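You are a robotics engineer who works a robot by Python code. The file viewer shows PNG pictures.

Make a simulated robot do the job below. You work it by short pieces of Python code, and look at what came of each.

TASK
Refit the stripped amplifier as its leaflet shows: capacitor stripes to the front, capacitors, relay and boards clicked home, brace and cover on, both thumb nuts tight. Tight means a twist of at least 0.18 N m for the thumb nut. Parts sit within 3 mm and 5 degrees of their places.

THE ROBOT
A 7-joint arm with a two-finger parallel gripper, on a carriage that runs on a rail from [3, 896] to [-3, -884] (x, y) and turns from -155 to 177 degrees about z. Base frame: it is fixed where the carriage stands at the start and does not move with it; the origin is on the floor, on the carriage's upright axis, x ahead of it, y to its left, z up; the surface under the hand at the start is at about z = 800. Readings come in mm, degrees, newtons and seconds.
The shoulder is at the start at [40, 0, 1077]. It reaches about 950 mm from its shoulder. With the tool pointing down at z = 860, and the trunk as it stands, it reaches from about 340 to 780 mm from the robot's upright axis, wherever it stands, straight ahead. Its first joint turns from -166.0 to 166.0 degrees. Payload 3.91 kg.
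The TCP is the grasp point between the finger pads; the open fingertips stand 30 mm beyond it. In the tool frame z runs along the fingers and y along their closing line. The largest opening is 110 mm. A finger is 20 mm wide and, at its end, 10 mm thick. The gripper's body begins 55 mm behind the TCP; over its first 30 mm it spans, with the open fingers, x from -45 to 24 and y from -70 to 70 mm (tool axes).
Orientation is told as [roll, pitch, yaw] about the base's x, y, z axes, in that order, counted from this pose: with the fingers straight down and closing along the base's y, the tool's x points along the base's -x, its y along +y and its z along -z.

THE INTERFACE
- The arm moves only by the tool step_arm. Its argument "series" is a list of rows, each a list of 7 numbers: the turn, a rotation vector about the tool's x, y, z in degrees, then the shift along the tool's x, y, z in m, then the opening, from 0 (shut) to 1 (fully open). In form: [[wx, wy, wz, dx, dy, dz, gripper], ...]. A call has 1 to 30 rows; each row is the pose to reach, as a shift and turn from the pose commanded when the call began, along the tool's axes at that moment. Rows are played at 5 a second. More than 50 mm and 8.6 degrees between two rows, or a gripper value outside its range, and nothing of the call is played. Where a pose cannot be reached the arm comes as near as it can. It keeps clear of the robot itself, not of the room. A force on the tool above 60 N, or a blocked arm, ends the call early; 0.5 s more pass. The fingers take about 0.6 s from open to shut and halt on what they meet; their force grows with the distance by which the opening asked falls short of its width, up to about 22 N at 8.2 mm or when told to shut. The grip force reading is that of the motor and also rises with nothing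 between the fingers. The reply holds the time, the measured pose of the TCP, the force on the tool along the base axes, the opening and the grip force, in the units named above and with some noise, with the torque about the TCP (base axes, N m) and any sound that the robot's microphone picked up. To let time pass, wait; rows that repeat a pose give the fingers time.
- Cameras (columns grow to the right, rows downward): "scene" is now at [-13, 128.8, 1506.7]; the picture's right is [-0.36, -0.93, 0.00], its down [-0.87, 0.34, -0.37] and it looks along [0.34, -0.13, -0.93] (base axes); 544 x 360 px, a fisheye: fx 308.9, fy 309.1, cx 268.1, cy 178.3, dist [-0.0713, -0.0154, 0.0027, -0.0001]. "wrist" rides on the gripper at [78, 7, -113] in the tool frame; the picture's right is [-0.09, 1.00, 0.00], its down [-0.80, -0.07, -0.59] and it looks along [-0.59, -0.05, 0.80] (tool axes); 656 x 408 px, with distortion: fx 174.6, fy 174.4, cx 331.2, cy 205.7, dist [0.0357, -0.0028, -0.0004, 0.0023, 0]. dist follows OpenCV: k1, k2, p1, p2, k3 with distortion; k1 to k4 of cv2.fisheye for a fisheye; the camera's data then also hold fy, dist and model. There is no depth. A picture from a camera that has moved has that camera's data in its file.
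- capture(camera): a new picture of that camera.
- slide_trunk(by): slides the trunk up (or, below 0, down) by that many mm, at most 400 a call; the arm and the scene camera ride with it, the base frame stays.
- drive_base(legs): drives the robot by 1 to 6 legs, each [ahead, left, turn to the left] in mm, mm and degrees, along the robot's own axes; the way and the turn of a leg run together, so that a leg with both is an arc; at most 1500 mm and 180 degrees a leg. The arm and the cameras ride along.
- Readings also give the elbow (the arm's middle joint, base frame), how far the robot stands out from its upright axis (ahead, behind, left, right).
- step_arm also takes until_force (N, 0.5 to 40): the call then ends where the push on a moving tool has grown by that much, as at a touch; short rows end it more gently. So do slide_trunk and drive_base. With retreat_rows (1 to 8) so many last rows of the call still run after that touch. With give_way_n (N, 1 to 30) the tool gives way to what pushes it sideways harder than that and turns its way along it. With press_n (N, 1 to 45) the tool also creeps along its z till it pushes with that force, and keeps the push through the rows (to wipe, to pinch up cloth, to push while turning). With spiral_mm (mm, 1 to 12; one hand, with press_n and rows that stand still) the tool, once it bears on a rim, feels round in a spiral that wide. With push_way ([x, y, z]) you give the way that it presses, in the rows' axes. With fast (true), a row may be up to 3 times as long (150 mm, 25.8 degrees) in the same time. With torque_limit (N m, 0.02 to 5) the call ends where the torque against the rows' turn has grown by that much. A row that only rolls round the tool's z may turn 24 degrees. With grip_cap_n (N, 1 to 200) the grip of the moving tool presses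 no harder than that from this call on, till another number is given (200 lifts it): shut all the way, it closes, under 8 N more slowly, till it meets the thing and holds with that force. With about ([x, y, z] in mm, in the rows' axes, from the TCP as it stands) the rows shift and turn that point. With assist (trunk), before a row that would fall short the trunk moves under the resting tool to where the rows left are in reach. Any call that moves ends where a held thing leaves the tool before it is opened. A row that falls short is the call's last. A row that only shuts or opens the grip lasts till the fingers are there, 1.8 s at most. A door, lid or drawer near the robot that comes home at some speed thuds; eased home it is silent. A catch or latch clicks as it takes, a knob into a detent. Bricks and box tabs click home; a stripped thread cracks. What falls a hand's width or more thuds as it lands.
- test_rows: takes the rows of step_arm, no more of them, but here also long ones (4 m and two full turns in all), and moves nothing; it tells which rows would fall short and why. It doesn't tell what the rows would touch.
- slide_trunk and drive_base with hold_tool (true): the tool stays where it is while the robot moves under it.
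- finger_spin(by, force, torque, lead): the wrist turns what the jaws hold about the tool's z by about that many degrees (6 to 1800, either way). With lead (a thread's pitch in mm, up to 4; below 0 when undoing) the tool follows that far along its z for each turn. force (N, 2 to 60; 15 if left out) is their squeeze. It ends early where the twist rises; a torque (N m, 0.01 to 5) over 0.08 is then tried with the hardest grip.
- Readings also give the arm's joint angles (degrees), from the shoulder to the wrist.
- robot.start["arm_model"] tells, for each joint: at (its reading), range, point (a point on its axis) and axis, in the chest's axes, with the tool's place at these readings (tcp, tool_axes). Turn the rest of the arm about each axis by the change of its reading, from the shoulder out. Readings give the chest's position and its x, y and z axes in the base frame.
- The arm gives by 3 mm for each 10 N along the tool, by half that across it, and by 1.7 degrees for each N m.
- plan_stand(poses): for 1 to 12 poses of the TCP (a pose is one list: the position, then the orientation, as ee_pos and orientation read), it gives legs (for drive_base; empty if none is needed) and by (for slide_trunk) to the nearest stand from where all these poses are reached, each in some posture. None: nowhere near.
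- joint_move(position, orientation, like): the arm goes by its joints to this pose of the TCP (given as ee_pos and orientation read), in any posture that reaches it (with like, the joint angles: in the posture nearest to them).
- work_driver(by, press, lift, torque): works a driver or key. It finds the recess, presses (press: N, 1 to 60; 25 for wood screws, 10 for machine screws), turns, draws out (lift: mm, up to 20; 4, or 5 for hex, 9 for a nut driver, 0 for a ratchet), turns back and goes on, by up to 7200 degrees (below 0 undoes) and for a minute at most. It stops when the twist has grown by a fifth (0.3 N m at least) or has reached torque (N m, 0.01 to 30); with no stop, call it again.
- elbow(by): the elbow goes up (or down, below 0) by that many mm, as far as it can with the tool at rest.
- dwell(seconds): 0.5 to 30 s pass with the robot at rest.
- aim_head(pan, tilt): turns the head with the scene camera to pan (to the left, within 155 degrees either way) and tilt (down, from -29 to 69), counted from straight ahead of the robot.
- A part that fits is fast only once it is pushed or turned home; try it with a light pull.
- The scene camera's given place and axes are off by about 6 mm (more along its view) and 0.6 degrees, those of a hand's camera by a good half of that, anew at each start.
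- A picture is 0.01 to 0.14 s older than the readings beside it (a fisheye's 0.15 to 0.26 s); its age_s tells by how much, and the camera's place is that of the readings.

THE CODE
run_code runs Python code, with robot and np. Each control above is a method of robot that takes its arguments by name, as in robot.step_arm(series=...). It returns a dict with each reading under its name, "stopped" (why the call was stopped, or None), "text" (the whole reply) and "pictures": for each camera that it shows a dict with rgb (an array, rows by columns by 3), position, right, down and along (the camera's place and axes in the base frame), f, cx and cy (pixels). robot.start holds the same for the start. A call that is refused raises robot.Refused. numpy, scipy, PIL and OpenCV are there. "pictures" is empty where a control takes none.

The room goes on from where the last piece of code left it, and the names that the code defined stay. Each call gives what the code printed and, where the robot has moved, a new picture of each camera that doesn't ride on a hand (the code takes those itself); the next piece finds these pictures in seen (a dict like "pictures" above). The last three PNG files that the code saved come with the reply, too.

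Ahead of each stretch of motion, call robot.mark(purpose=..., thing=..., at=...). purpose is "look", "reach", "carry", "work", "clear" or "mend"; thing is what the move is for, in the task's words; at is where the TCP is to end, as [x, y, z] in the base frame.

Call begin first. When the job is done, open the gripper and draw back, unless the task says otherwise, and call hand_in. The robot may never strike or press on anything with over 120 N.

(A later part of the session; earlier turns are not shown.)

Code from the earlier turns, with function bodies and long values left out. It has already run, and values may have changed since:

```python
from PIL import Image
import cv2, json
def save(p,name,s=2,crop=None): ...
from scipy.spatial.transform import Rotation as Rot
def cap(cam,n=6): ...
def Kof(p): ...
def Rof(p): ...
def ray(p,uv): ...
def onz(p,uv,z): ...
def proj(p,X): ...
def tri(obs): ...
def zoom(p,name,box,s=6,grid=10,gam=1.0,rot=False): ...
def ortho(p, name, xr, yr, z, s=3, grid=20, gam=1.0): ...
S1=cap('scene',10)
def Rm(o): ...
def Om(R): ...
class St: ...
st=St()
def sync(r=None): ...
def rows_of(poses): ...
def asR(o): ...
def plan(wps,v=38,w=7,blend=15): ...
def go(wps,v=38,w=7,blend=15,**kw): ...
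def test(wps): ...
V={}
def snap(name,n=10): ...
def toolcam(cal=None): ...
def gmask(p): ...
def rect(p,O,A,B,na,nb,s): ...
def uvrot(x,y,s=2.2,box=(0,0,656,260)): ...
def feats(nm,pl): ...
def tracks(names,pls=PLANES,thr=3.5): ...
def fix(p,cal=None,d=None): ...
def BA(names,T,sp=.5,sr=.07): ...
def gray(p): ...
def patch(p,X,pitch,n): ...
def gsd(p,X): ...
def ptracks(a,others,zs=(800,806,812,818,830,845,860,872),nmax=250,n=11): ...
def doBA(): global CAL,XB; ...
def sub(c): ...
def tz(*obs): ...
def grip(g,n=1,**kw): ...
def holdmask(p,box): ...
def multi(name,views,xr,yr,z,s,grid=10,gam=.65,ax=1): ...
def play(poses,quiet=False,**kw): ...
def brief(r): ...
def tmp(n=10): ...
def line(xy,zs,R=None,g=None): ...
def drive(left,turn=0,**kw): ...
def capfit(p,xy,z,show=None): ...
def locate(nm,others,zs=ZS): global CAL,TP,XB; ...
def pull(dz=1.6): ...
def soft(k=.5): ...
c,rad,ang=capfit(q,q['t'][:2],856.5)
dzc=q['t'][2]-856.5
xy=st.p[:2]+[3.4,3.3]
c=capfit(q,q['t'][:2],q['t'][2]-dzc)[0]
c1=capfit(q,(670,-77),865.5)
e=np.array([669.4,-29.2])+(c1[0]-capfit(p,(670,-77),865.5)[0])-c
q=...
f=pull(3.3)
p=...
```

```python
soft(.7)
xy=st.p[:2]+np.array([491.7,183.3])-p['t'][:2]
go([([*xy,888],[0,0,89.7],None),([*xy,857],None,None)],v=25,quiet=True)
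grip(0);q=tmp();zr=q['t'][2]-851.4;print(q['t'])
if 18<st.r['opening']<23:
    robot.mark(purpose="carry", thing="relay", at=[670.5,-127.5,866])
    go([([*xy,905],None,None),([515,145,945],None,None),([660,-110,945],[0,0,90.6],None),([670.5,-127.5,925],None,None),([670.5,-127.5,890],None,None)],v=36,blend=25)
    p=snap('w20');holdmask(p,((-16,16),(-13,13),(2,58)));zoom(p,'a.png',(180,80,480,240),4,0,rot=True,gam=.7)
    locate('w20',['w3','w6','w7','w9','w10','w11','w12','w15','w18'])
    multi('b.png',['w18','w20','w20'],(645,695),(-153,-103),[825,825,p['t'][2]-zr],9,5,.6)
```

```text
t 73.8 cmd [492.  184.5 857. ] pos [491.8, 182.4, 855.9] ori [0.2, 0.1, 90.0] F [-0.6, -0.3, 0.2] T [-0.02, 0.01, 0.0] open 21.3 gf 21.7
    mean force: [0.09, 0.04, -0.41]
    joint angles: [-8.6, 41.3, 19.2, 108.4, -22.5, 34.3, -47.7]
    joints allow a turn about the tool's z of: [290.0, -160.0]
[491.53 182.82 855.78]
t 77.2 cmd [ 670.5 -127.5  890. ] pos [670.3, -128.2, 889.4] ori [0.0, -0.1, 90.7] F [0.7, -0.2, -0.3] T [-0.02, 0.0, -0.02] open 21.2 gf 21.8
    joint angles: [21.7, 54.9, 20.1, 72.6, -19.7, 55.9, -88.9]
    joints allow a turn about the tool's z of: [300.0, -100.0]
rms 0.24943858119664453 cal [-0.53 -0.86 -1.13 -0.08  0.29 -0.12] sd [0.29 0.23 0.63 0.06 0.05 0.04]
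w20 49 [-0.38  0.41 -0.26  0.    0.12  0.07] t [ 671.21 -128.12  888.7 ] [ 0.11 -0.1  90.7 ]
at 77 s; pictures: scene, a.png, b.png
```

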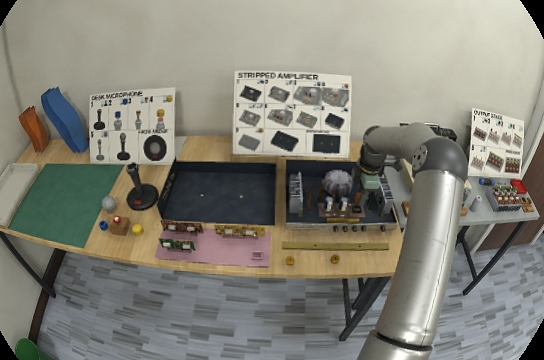

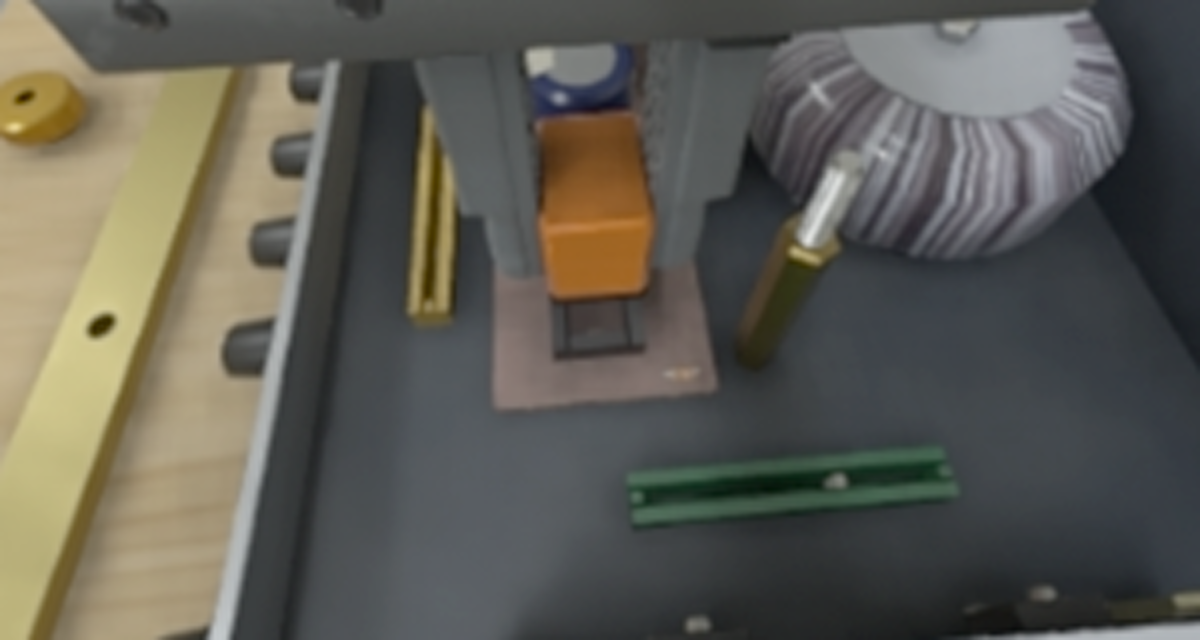

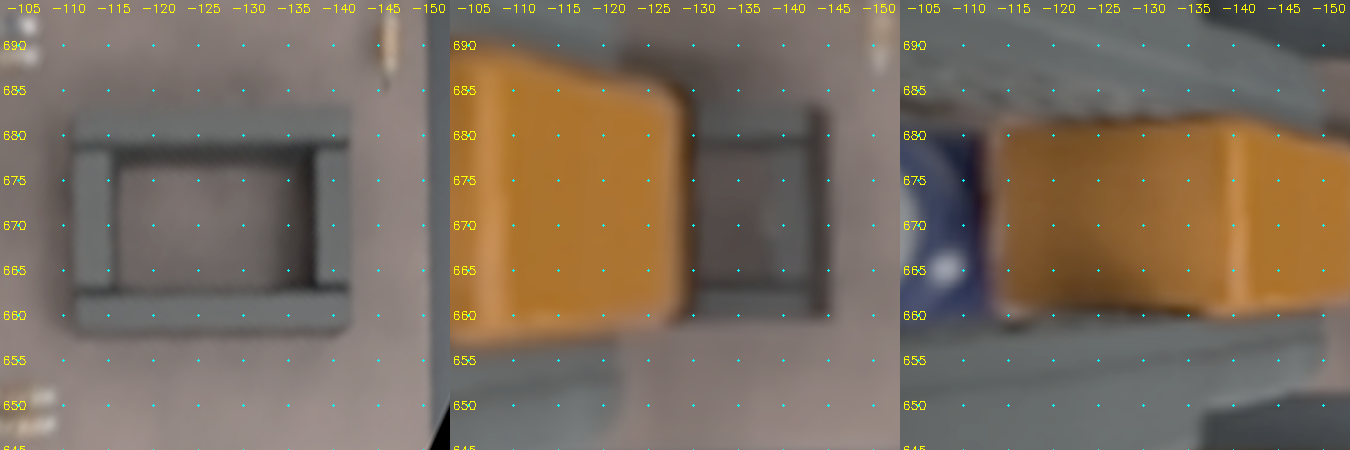

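```python
robot.mark(purpose="work", thing="relay", at=[671,-127.5,862])
r=play(line(st.p[:2]+[0,.3],(886,881,876,872,868,865,862,860,858,856)),until_force=22)
q=tmp();zoom(q,'a.png',(180,80,480,240),4,0,rot=True,gam=.7)
```

```text
t 79.4 cmd [ 670.5 -127.2  856. ] pos [670.3, -127.5, 862.3] ori [-0.4, -0.1, 90.6] F [-1.7, 1.8, 17.1] T [-0.02, 0.14, -0.02] open 21.2 gf 22.3
    joint angles: [21.4, 57.1, 19.5, 72.8, -20.3, 53.2, -88.5]
    joints allow a turn about the tool's z of: [300.0, -100.0]
    heard: snap
at 79 s; pictures: scene, a.png
```

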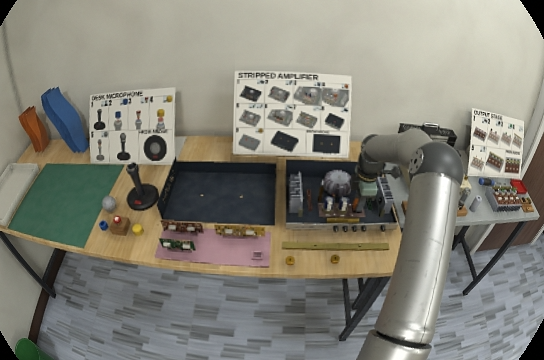

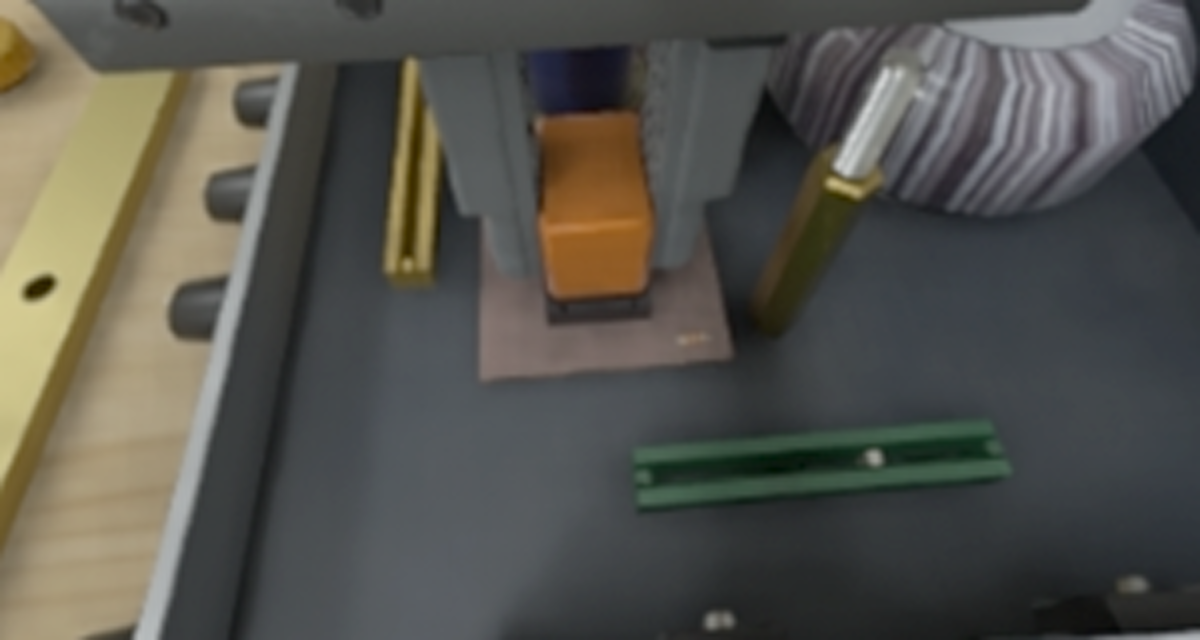

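```python
f=pull(3.4);print(f)
if f<-1.8:
    robot.mark(purpose="clear", thing="relay", at=[660,-115,945])
    grip(35,quiet=True);soft(.7)
    go([([*st.p[:2],915],None,None),([655,-110,948],None,None)],v=34,blend=25)
    p=snap('w21')
def vplane(p,x,yr,zr,s=6,gam=.7,grid=10,axis=0):
    # axis 0: plane x=const, left=+y ; axis 1: plane y=const, left = larger x
    ys=np.arange(yr[1],yr[0],-1/s);zs=np.arange(zr[1],zr[0],-1/s);Y,Z=np.meshgrid(ys,zs)
    X=np.c_[np.full(Y.size,x),Y.ravel(),Z.ravel()] if axis==0 else np.c_[Y.ravel(),np.full(Y.size,x),Z.ravel()]
    uv=proj(p,X).astype(np.float32)
    a=cv2.remap(p['rgb'],uv[:,0].reshape(Y.shape),uv[:,1].reshape(Y.shape),cv2.INTER_CUBIC);a=(255*(a/255.)**gam).astype(np.uint8)
    for z in range(int(np.ceil(zr[0]/grid))*grid,int(zr[1]),grid):
        r=int((zr[1]-z)*s);cv2.putText(a,str(z),(2,r+4),0,.4,(255,255,0),1)
        for y in range(int(np.ceil(yr[0]/grid))*grid,int(yr[1]),grid):
            c=int((yr[1]-y)*s);cv2.circle(a,(c,r),1,(0,255,255),-1);cv2.putText(a,str(y),(c-12,12),0,.4,(255,255,0),1)
    return a
multi('a.png',['w16','w17','w0'],(470,580),(330,490),862,3.6,20,.8,0)
Image.fromarray(np.vstack([vplane(V['w5'],558,(155,325),(795,870)),vplane(V['w16'],557,(325,495),(795,870)),vplane(V['w17'],557,(325,495),(795,870))])).save('b.png')
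A=ortho(q,None,(660,765),(-200,-160),822.4,9,5,.6);B=ortho(V['w15'],None,(660,765),(8,48),822.4,9,5,.6);C=ortho(V['w3'],None,(660,765),(8,48),822.4,9,5,.6);D=ortho(V['w12'],None,(660,765),(-200,-160),822.4,9,5,.6)
Image.fromarray(np.hstack([B,C,A,D])).save('c.png')
```

```text
t 80.3 cmd [ 670.5 -127.2  864.5] pos [670.2, -127.5, 862.3] ori [-0.4, -0.1, 90.6] F [4.9, 1.6, -0.8] T [-0.05, -0.16, -0.01] open 21.2 gf 22.3
    mean force: [4.71, 1.59, -0.3]
    joint angles: [21.4, 56.8, 19.5, 73.2, -20.3, 53.0, -88.5]
    joints allow a turn about the tool's z of: [300.0, -100.0]
-0.3
at 80 s; pictures: scene, a.png, b.png, c.png
```

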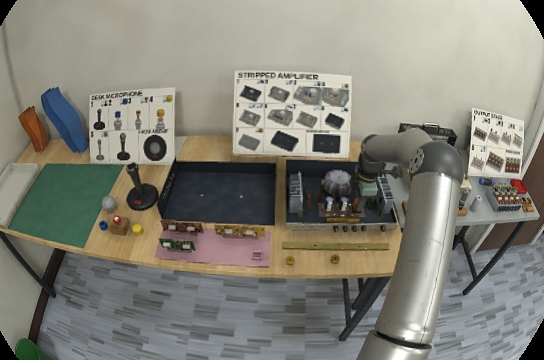

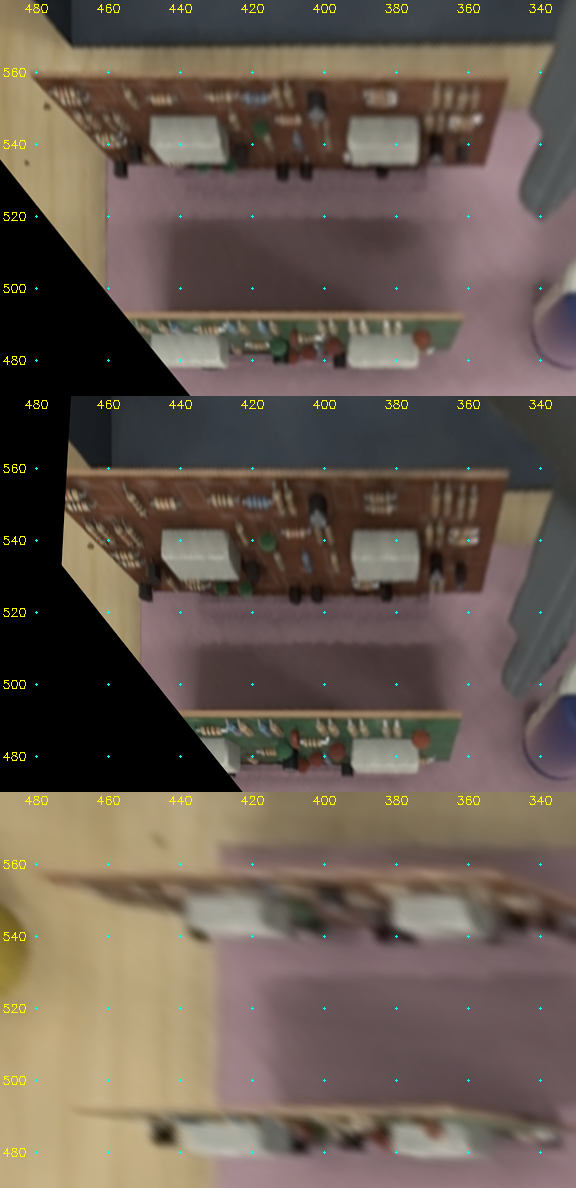

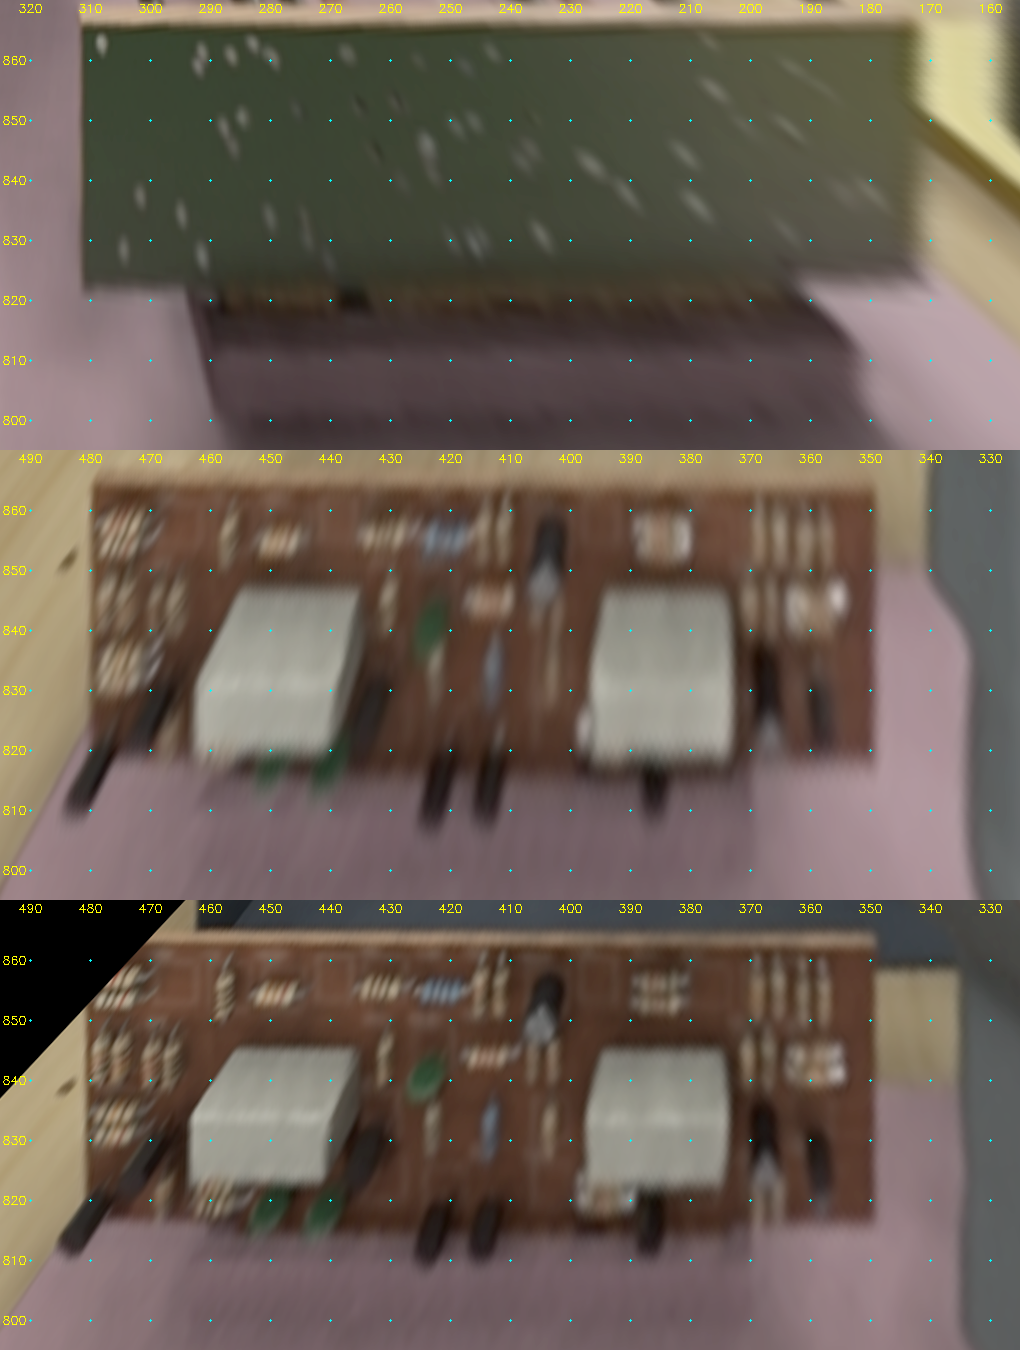

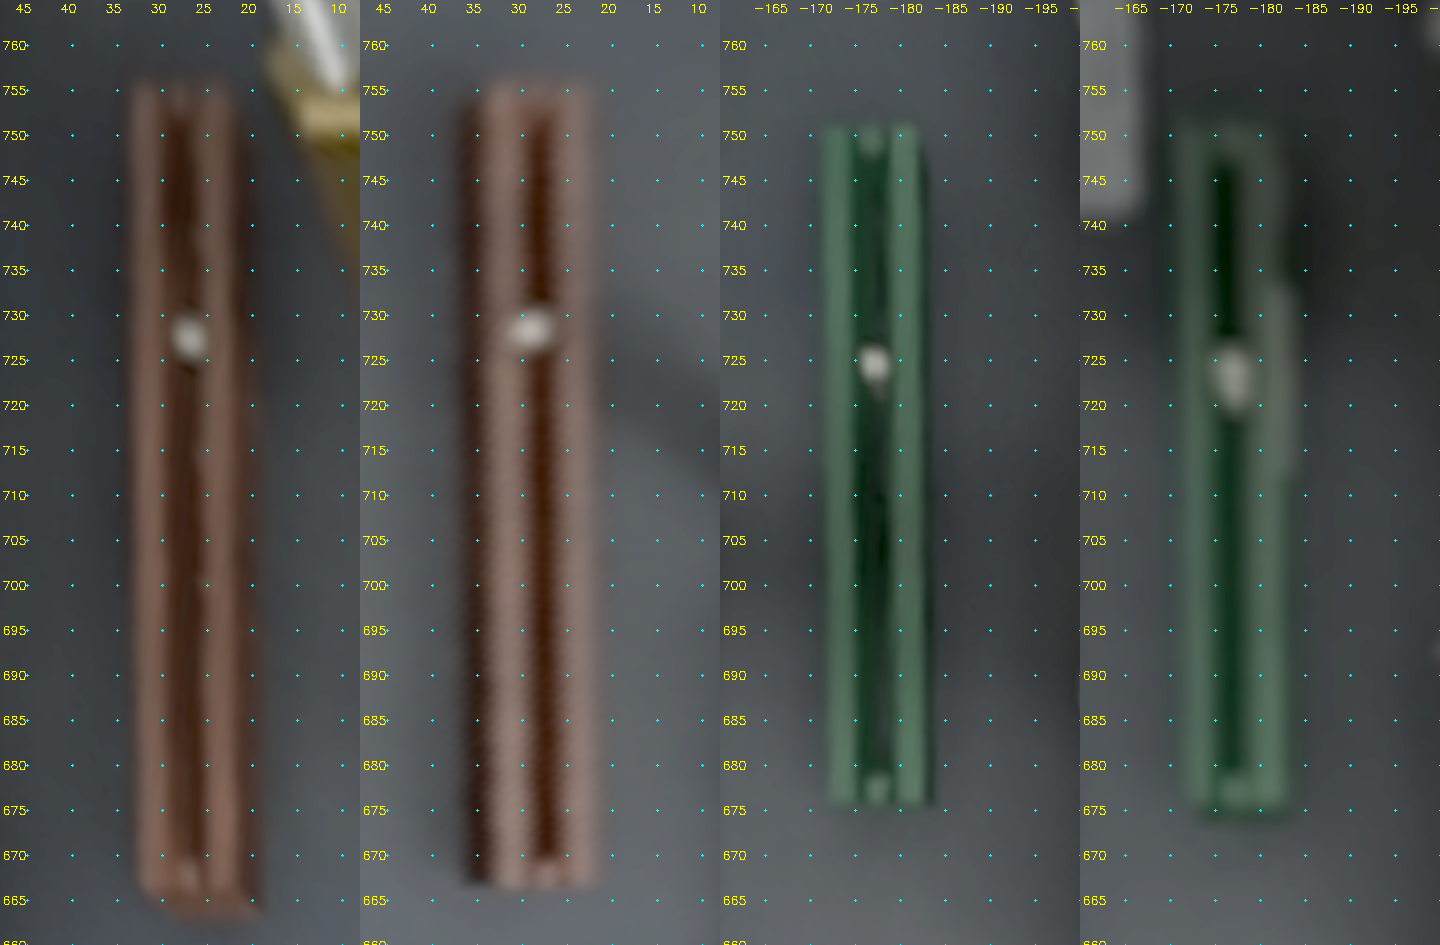

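```python
st.p[0]+=0  # keep
r=play(line(st.p[:2]+[.6,0],(st.p[2]+1.7,)*3));f=r['mean force'][2]
if f<-1.8:
    robot.mark(purpose="clear", thing="relay", at=[660,-115,945])
    grip(35,quiet=True);soft(.7)
    robot.mark(purpose="reach", thing="green board", at=[493,417,866])
    go([([*st.p[:2],915],None,None),([650,-95,948],None,None),([500,395,935],[0,0,90],28),([492.8,417,910],None,None)],v=40,blend=25)
    p=snap('w21');zoom(p,'a.png',(0,0,656,260),2.2,0,rot=True,gam=.8)
    multi('b.png',[p],(470,575),(335,495),862,8,10,.8);print(p['t'])
```

```text
t 81.0 cmd [ 671.1 -127.2  866.2] pos [670.4, -127.5, 862.4] ori [-0.2, -0.2, 90.6] F [3.9, 0.9, -4.6] T [0.01, -0.07, -0.01] open 21.2 gf 22.3
    mean force: [2.95, 1.31, -4.32]
    joint angles: [21.4, 56.9, 19.6, 73.0, -20.2, 53.3, -88.6]
    joints allow a turn about the tool's z of: [300.0, -100.0]
t 86.1 cmd [492.8 417.  910. ] pos [489.6, 414.2, 910.3] ori [0.0, 0.1, 90.1] F [-0.3, 0.3, 0.3] T [0.02, -0.01, -0.04] open 29.1 gf 0.1
    joint angles: [-30.7, 50.7, 21.2, 77.3, -19.9, 55.6, -33.9]
    joints allow a turn about the tool's z of: [250.0, -160.0]
[491.41 415.11 910.73]
at 86 s; pictures: scene, a.png, b.png
```

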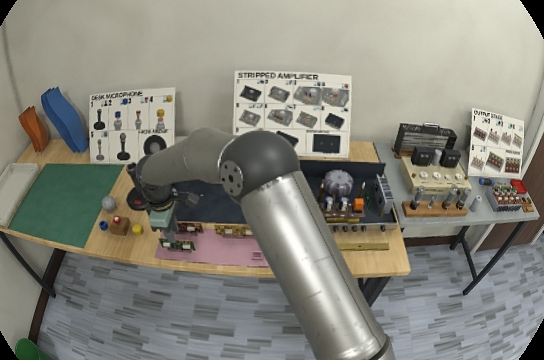

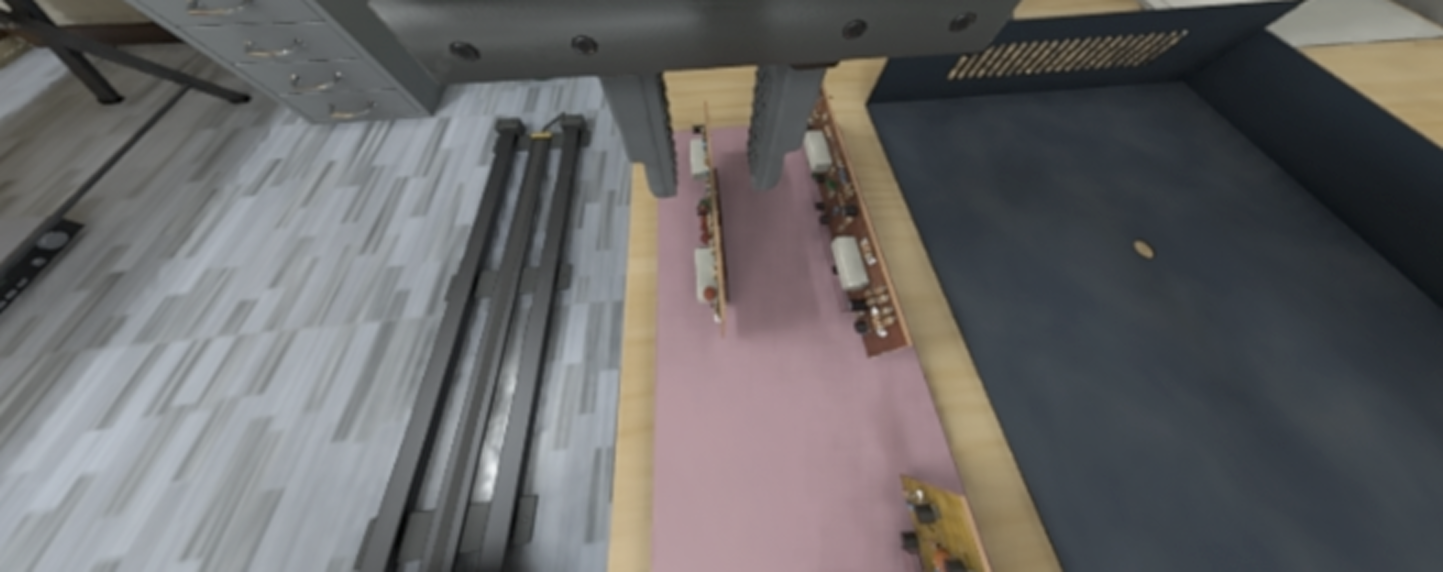

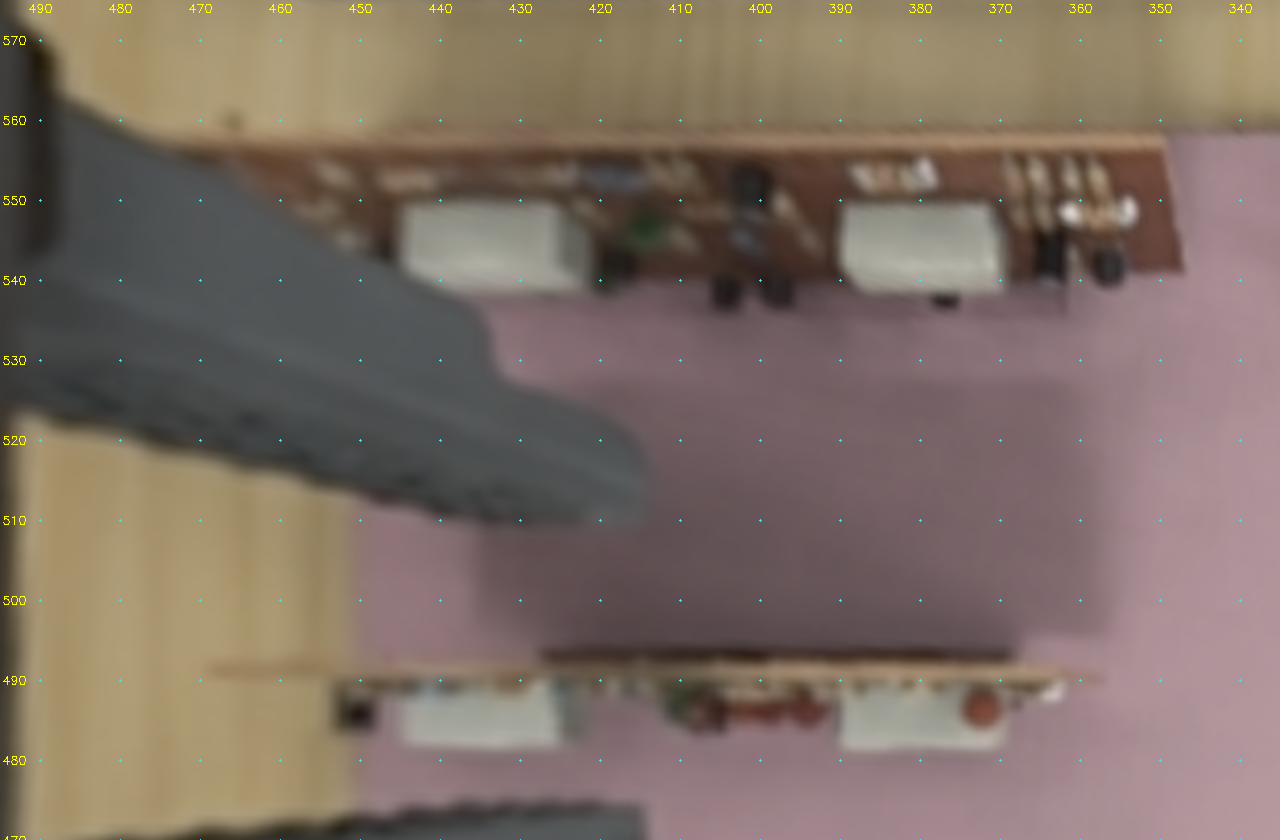

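```python
soft(.7)
xy=st.p[:2]+np.array([491.3,415.3])-p['t'][:2]
go([([*xy,870],None,24)],v=25,quiet=True)
grip(0);q=tmp();zb=q['t'][2]-862;print(q['t'])
zoom(q,'a.png',(180,60,480,240),4,0,rot=True,gam=.7);multi('b.png',[q],(470,515),(335,495),862,8,10,.8)
```

```text
t 87.7 cmd [490.4 415.2 870. ] pos [491.8, 414.2, 869.9] ori [-0.1, 0.0, 90.1] F [1.2, 0.5, -0.3] T [0.02, 0.01, -0.05] open 2.0 gf 22.4
    mean force: [0.48, 0.16, -0.32]
    joint angles: [-31.3, 54.2, 20.1, 77.6, -20.9, 51.8, -33.2]
    joints allow a turn about the tool's z of: [250.0, -160.0]
[492.89 413.95 869.69]
at 88 s; pictures: scene, a.png, b.png
```

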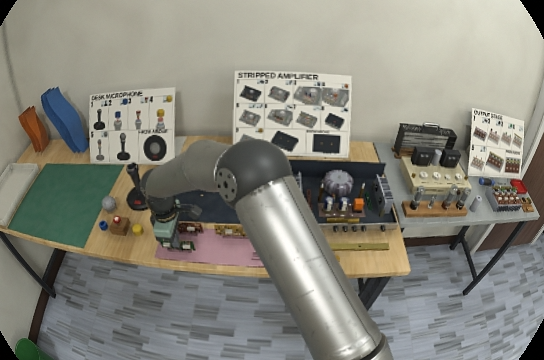

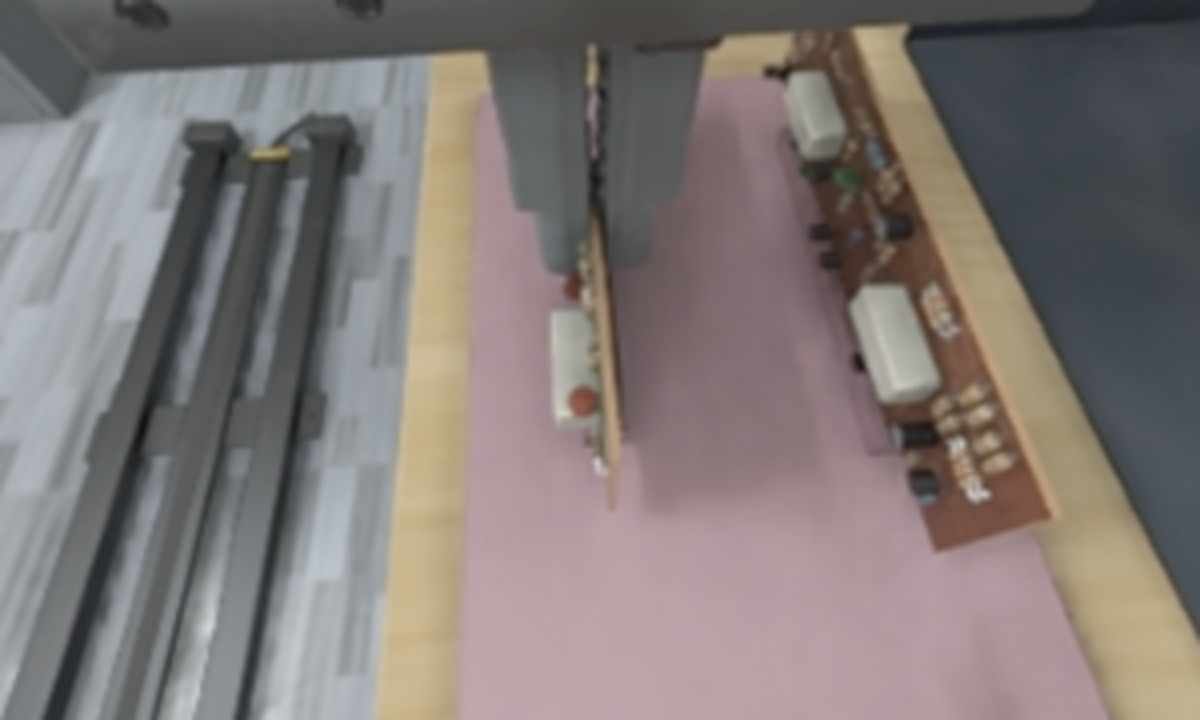

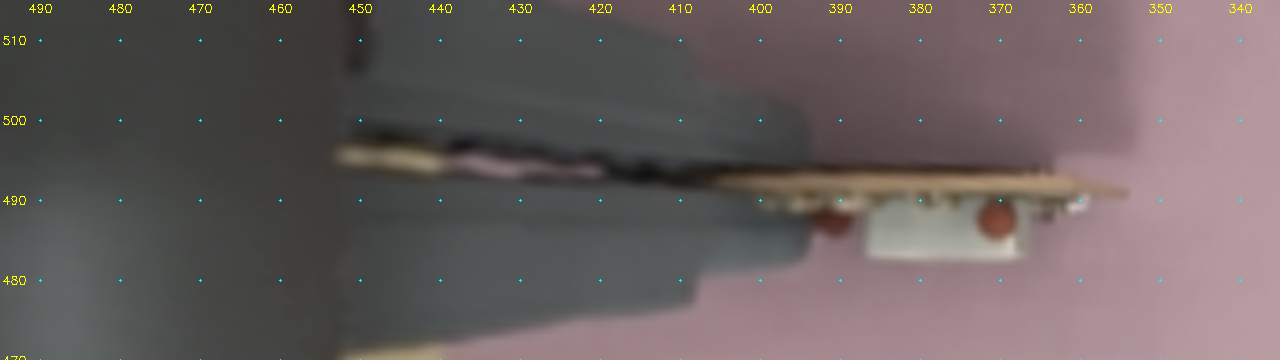

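```python
robot.mark(purpose="carry", thing="green board", at=[713.3,-177.2,876])
soft(.5)
go([([*st.p[:2],935],None,None),([515,355,985],[0,0,80],None),([706,-158,988],[0,0,3],None),([713,-177.2,962],[0,0,.6],None),([713,-177.2,895],None,None)],v=36,w=8,blend=25)
p=snap('w22');holdmask(p,((-56,56),(-4,14),(5,66)));zoom(p,'a.png',(180,60,480,240),4,0,rot=True,gam=.7)
locate('w22',['w3','w6','w7','w9','w10','w11','w12','w15','w18','w20'])
multi('b.png',['w22']*3,(645,765),(-197,-157),[822.4,p['t'][2]-64,p['t'][2]-zb],8,5,.6)
```

```text
t 93.1 cmd [ 713.  -177.2  895. ] pos [714.0, -176.7, 891.4] ori [0.1, 0.3, 0.4] F [-0.2, -0.4, -1.6] T [-0.03, -0.02, 0.02] open 2.0 gf 22.3
    joint angles: [13.4, 62.3, -0.3, 53.6, 0.2, 64.4, -13.9]
    joints allow a turn about the tool's z of: [200.0, -180.0]
rms 0.1889366228464666 cal [-0.55 -0.75 -1.42 -0.1   0.28 -0.16] sd [0.27 0.21 0.62 0.05 0.04 0.04]
w22 57 [-0.23 -0.42 -0.25 -0.07  0.02  0.35] t [ 713.92 -177.1   891.4 ] [-0.05  0.31  0.78]
at 93 s; pictures: scene, a.png, b.png
```

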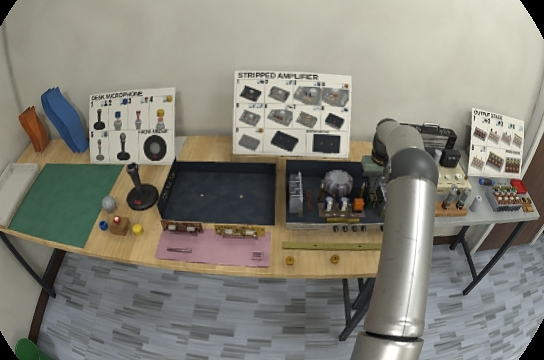

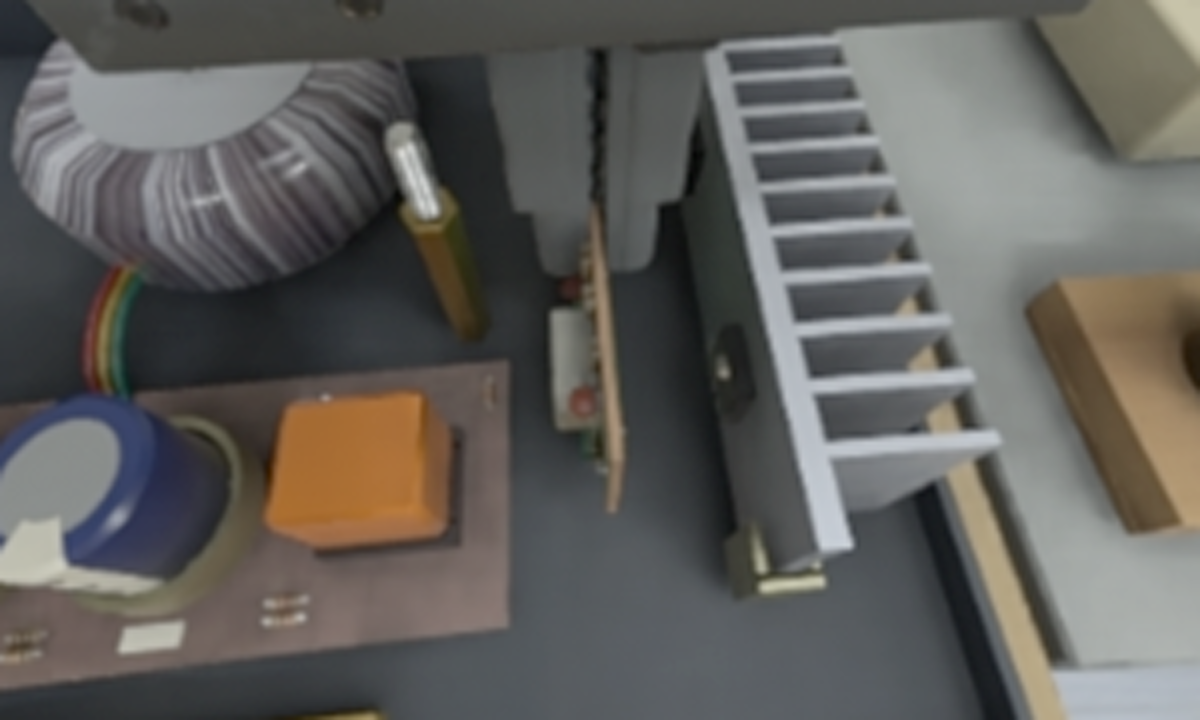

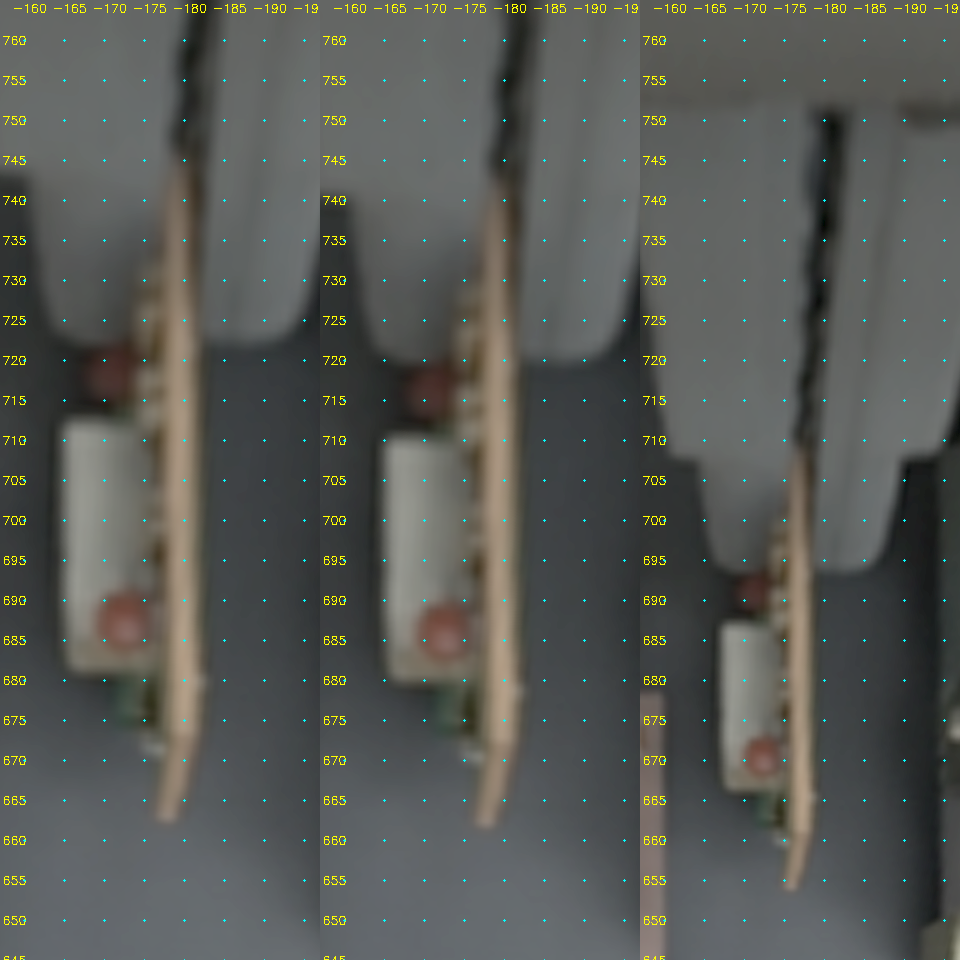

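```python
robot.mark(purpose="work", thing="green board", at=[713.3,-177.2,876])
st.p[2]=st.r['ee_pos'][2]+.5
r=play(line(st.p[:2]+[-.6,0],(889,886,883,880,877,874,872,870,868)),until_force=24)
q=tmp();zoom(q,'a.png',(180,60,480,240),4,0,rot=True,gam=.7)
```

```text
t 95.2 cmd [ 712.4 -177.2  868. ] pos [714.5, -177.0, 875.6] ori [-0.1, 0.0, 0.6] F [3.4, -4.4, 4.8] T [-0.01, -0.08, 0.0] open 2.0 gf 22.0
    joint angles: [13.4, 63.5, -0.3, 54.1, 0.1, 62.4, -13.9]
    joints allow a turn about the tool's z of: [210.0, -180.0]
    heard: snap
at 95 s; pictures: scene, a.png
```

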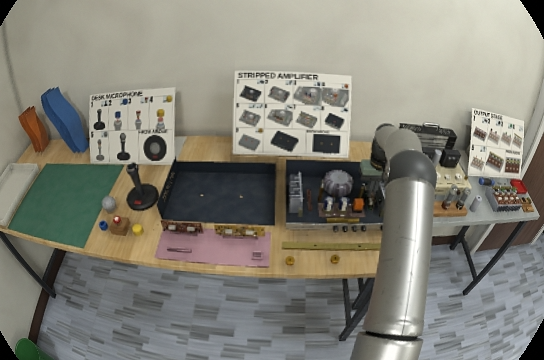

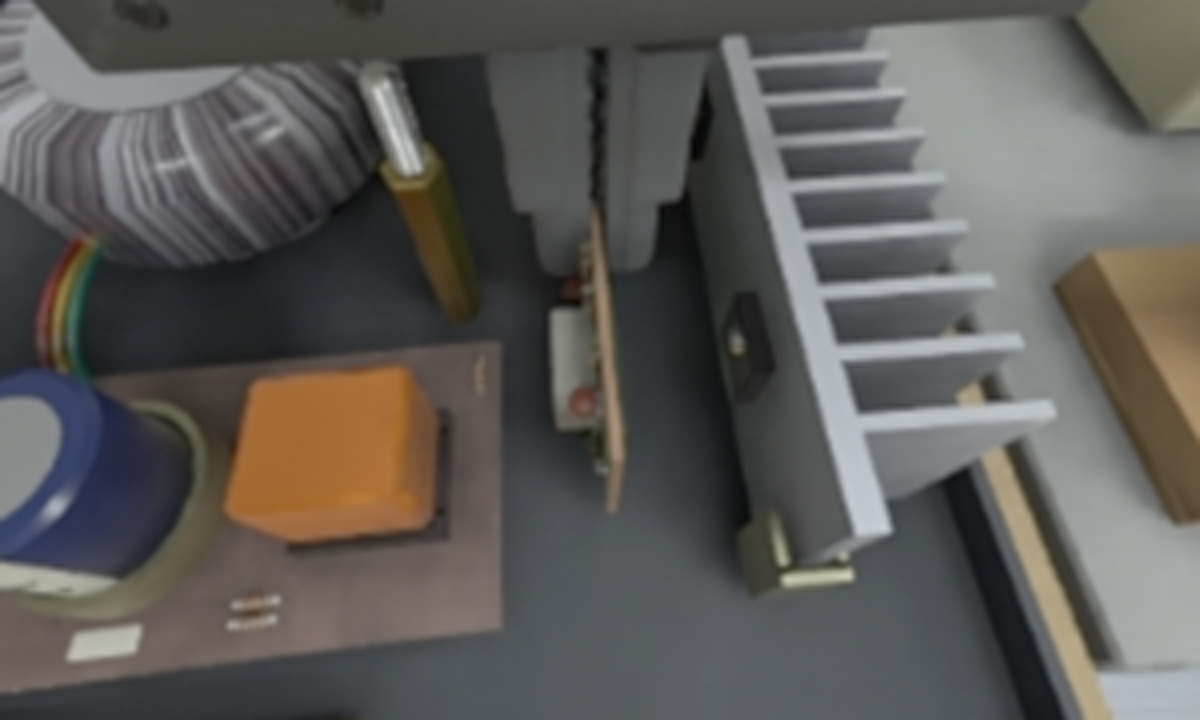

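```python
print('mic top',tri([(V['w0'],(650,210)),(S1,(135,166))]))
def pull2():
    z0=st.r['ee_pos'][2]
    r=play(line(st.p[:2],(st.p[2]+.46*(max(0,st.r['ft_force'][2])+4.5),)*3))
    if r['mean force'][2]>-2.2 and r['ee_pos'][2]-z0<.8: r=play(line(st.p[:2],(st.p[2]+.45*(r['mean force'][2]+4),)*3))
    return r['mean force'][2]<-2.2 and r['ee_pos'][2]-z0<1.2
ok=pull2();print(ok)
if ok:
    robot.mark(purpose="clear", thing="green board", at=[713,-177,950])
    grip(14,quiet=True);soft(.8)
    robot.mark(purpose="reach", thing="red board", at=[558,415,870])
    go([([*st.p[:2],945],None,None),([700,-140,968],[0,0,-5],18),([563,395,945],[0,0,-88],28),([558,415,910],[0,0,-90],None)],v=40,w=8,blend=25)
    p=snap('w23');zoom(p,'a.png',(0,0,656,260),2.2,0,rot=True,gam=.8)
    multi('b.png',[p],(530,590),(335,495),862,8,10,.8);print(p['t'])
```

```text
mic top (array([703.16, 602.79, 955.74]), [5.27, 2.47])
t 95.9 cmd [ 712.4 -177.2  872.3] pos [714.6, -177.0, 875.6] ori [-0.1, 0.0, 0.6] F [1.9, -3.0, -2.2] T [-0.05, -0.14, -0.03] open 2.0 gf 22.4
    mean force: [2.71, -3.21, -2.29]
    joint angles: [13.4, 63.4, -0.3, 54.2, 0.2, 62.4, -14.0]
    joints allow a turn about the tool's z of: [210.0, -180.0]
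True
t 101.3 cmd [558. 415. 910.] pos [555.8, 414.0, 907.4] ori [-0.3, -0.1, -90.0] F [-0.4, 0.2, -0.1] T [0.03, 0.01, 0.0] open 28.9 gf 0.0
    joint angles: [-48.2, 58.1, -17.5, 61.7, 16.9, 62.9, 120.8]
    joints allow a turn about the tool's z of: [60.0, -330.0]
[556.9  413.94 907.45]
at 101 s; pictures: scene, a.png, b.png
```

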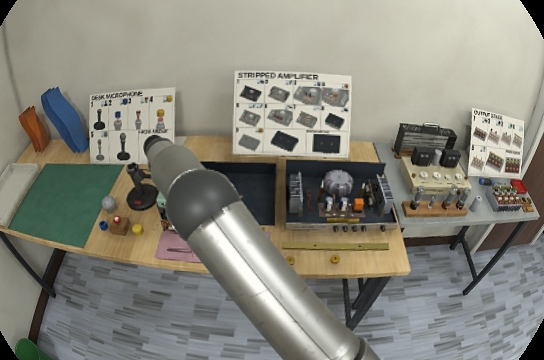

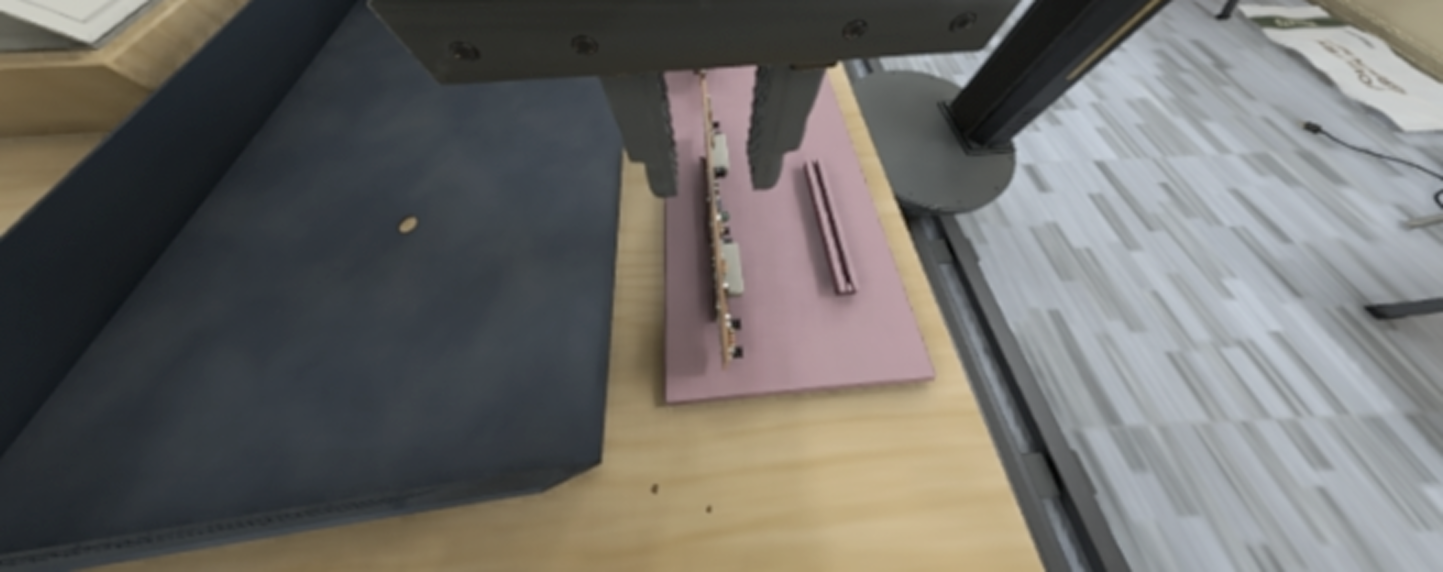

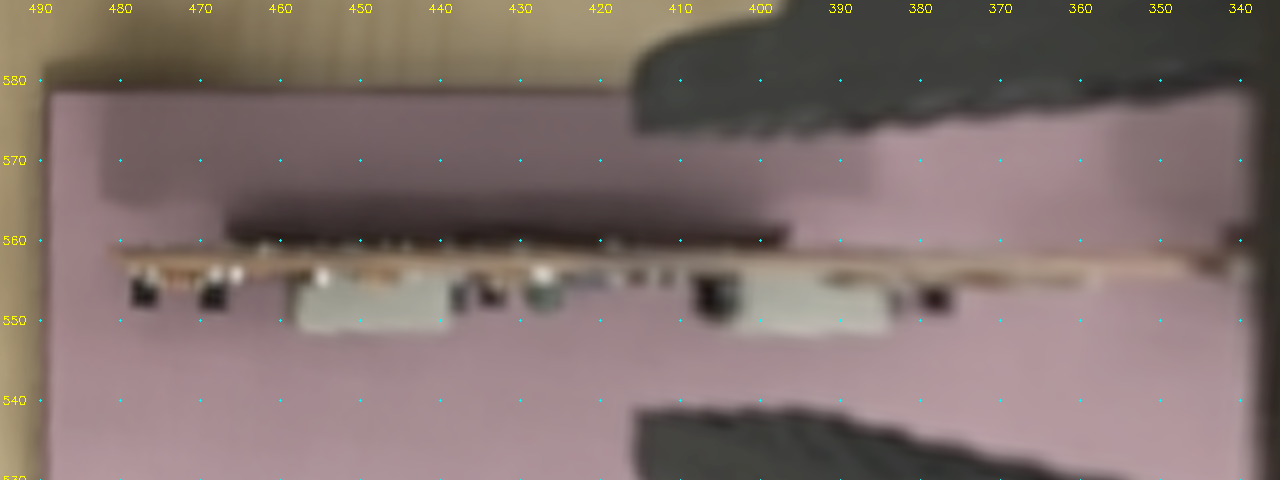

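```python
soft(.8)
xy=st.p[:2]+np.array([557.4,417])-p['t'][:2]
go([([*xy,870],[0,0,-90.3],24)],v=25,quiet=True)
grip(0);q=tmp();zb=q['t'][2]-862;print(q['t']);multi('c.png',[q],(535,580),(345,495),862,8,10,.8)
if 1<st.r['opening']<3:
    robot.mark(purpose="carry", thing="red board", at=[707,27.5,876])
    soft(.5)
    go([([*st.p[:2],940],None,None),([568,365,985],[0,0,-80],None),([702,45,988],[0,0,-2],None),([707,27.5,962],[0,0,.6],None),([707,27.5,897],None,None)],v=36,w=8,blend=25)
    p=snap('w24');holdmask(p,((-70,66),(-14,4),(5,66)));zoom(p,'a.png',(180,60,480,240),4,0,rot=True,gam=.7)
    locate('w24',['w3','w6','w7','w9','w10','w11','w12','w15','w18'])
    multi('b.png',['w24']*3,(630,740),(8,68),[822.4,p['t'][2]-53,p['t'][2]-zb],7.5,5,.6)
```

```text
t 102.9 cmd [556.7 417.3 870. ] pos [556.9, 419.4, 872.3] ori [0.0, 0.0, -90.3] F [0.1, 0.3, 0.4] T [-0.03, 0.03, 0.06] open 2.0 gf 21.9
    mean force: [-0.18, 0.05, 0.03]
    joint angles: [-48.4, 61.4, -17.2, 60.9, 17.4, 59.9, 121.5]
    joints allow a turn about the tool's z of: [60.0, -330.0]
[557.42 419.32 872.35]
t 107.0 cmd [707.   27.5 897. ] pos [708.5, 27.9, 897.1] ori [0.2, 0.0, 0.7] F [0.7, 0.3, -0.1] T [-0.01, 0.0, 0.01] open 2.0 gf 22.5
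    joint angles: [-3.8, 57.3, -0.4, 62.8, 0.5, 59.9, 2.7]
    joints allow a turn about the tool's z of: [190.0, -200.0]
rms 0.1900533242426367 cal [-0.52 -0.72 -1.63 -0.11  0.27 -0.15] sd [0.27 0.21 0.62 0.05 0.04 0.04]
w24 52 [-0.37 -0.08  0.3  -0.02 -0.04 -0.2 ] t [708.85  27.86 897.27] [ 0.18 -0.05  0.55]
at 107 s; pictures: scene, c.png, a.png, b.png
```

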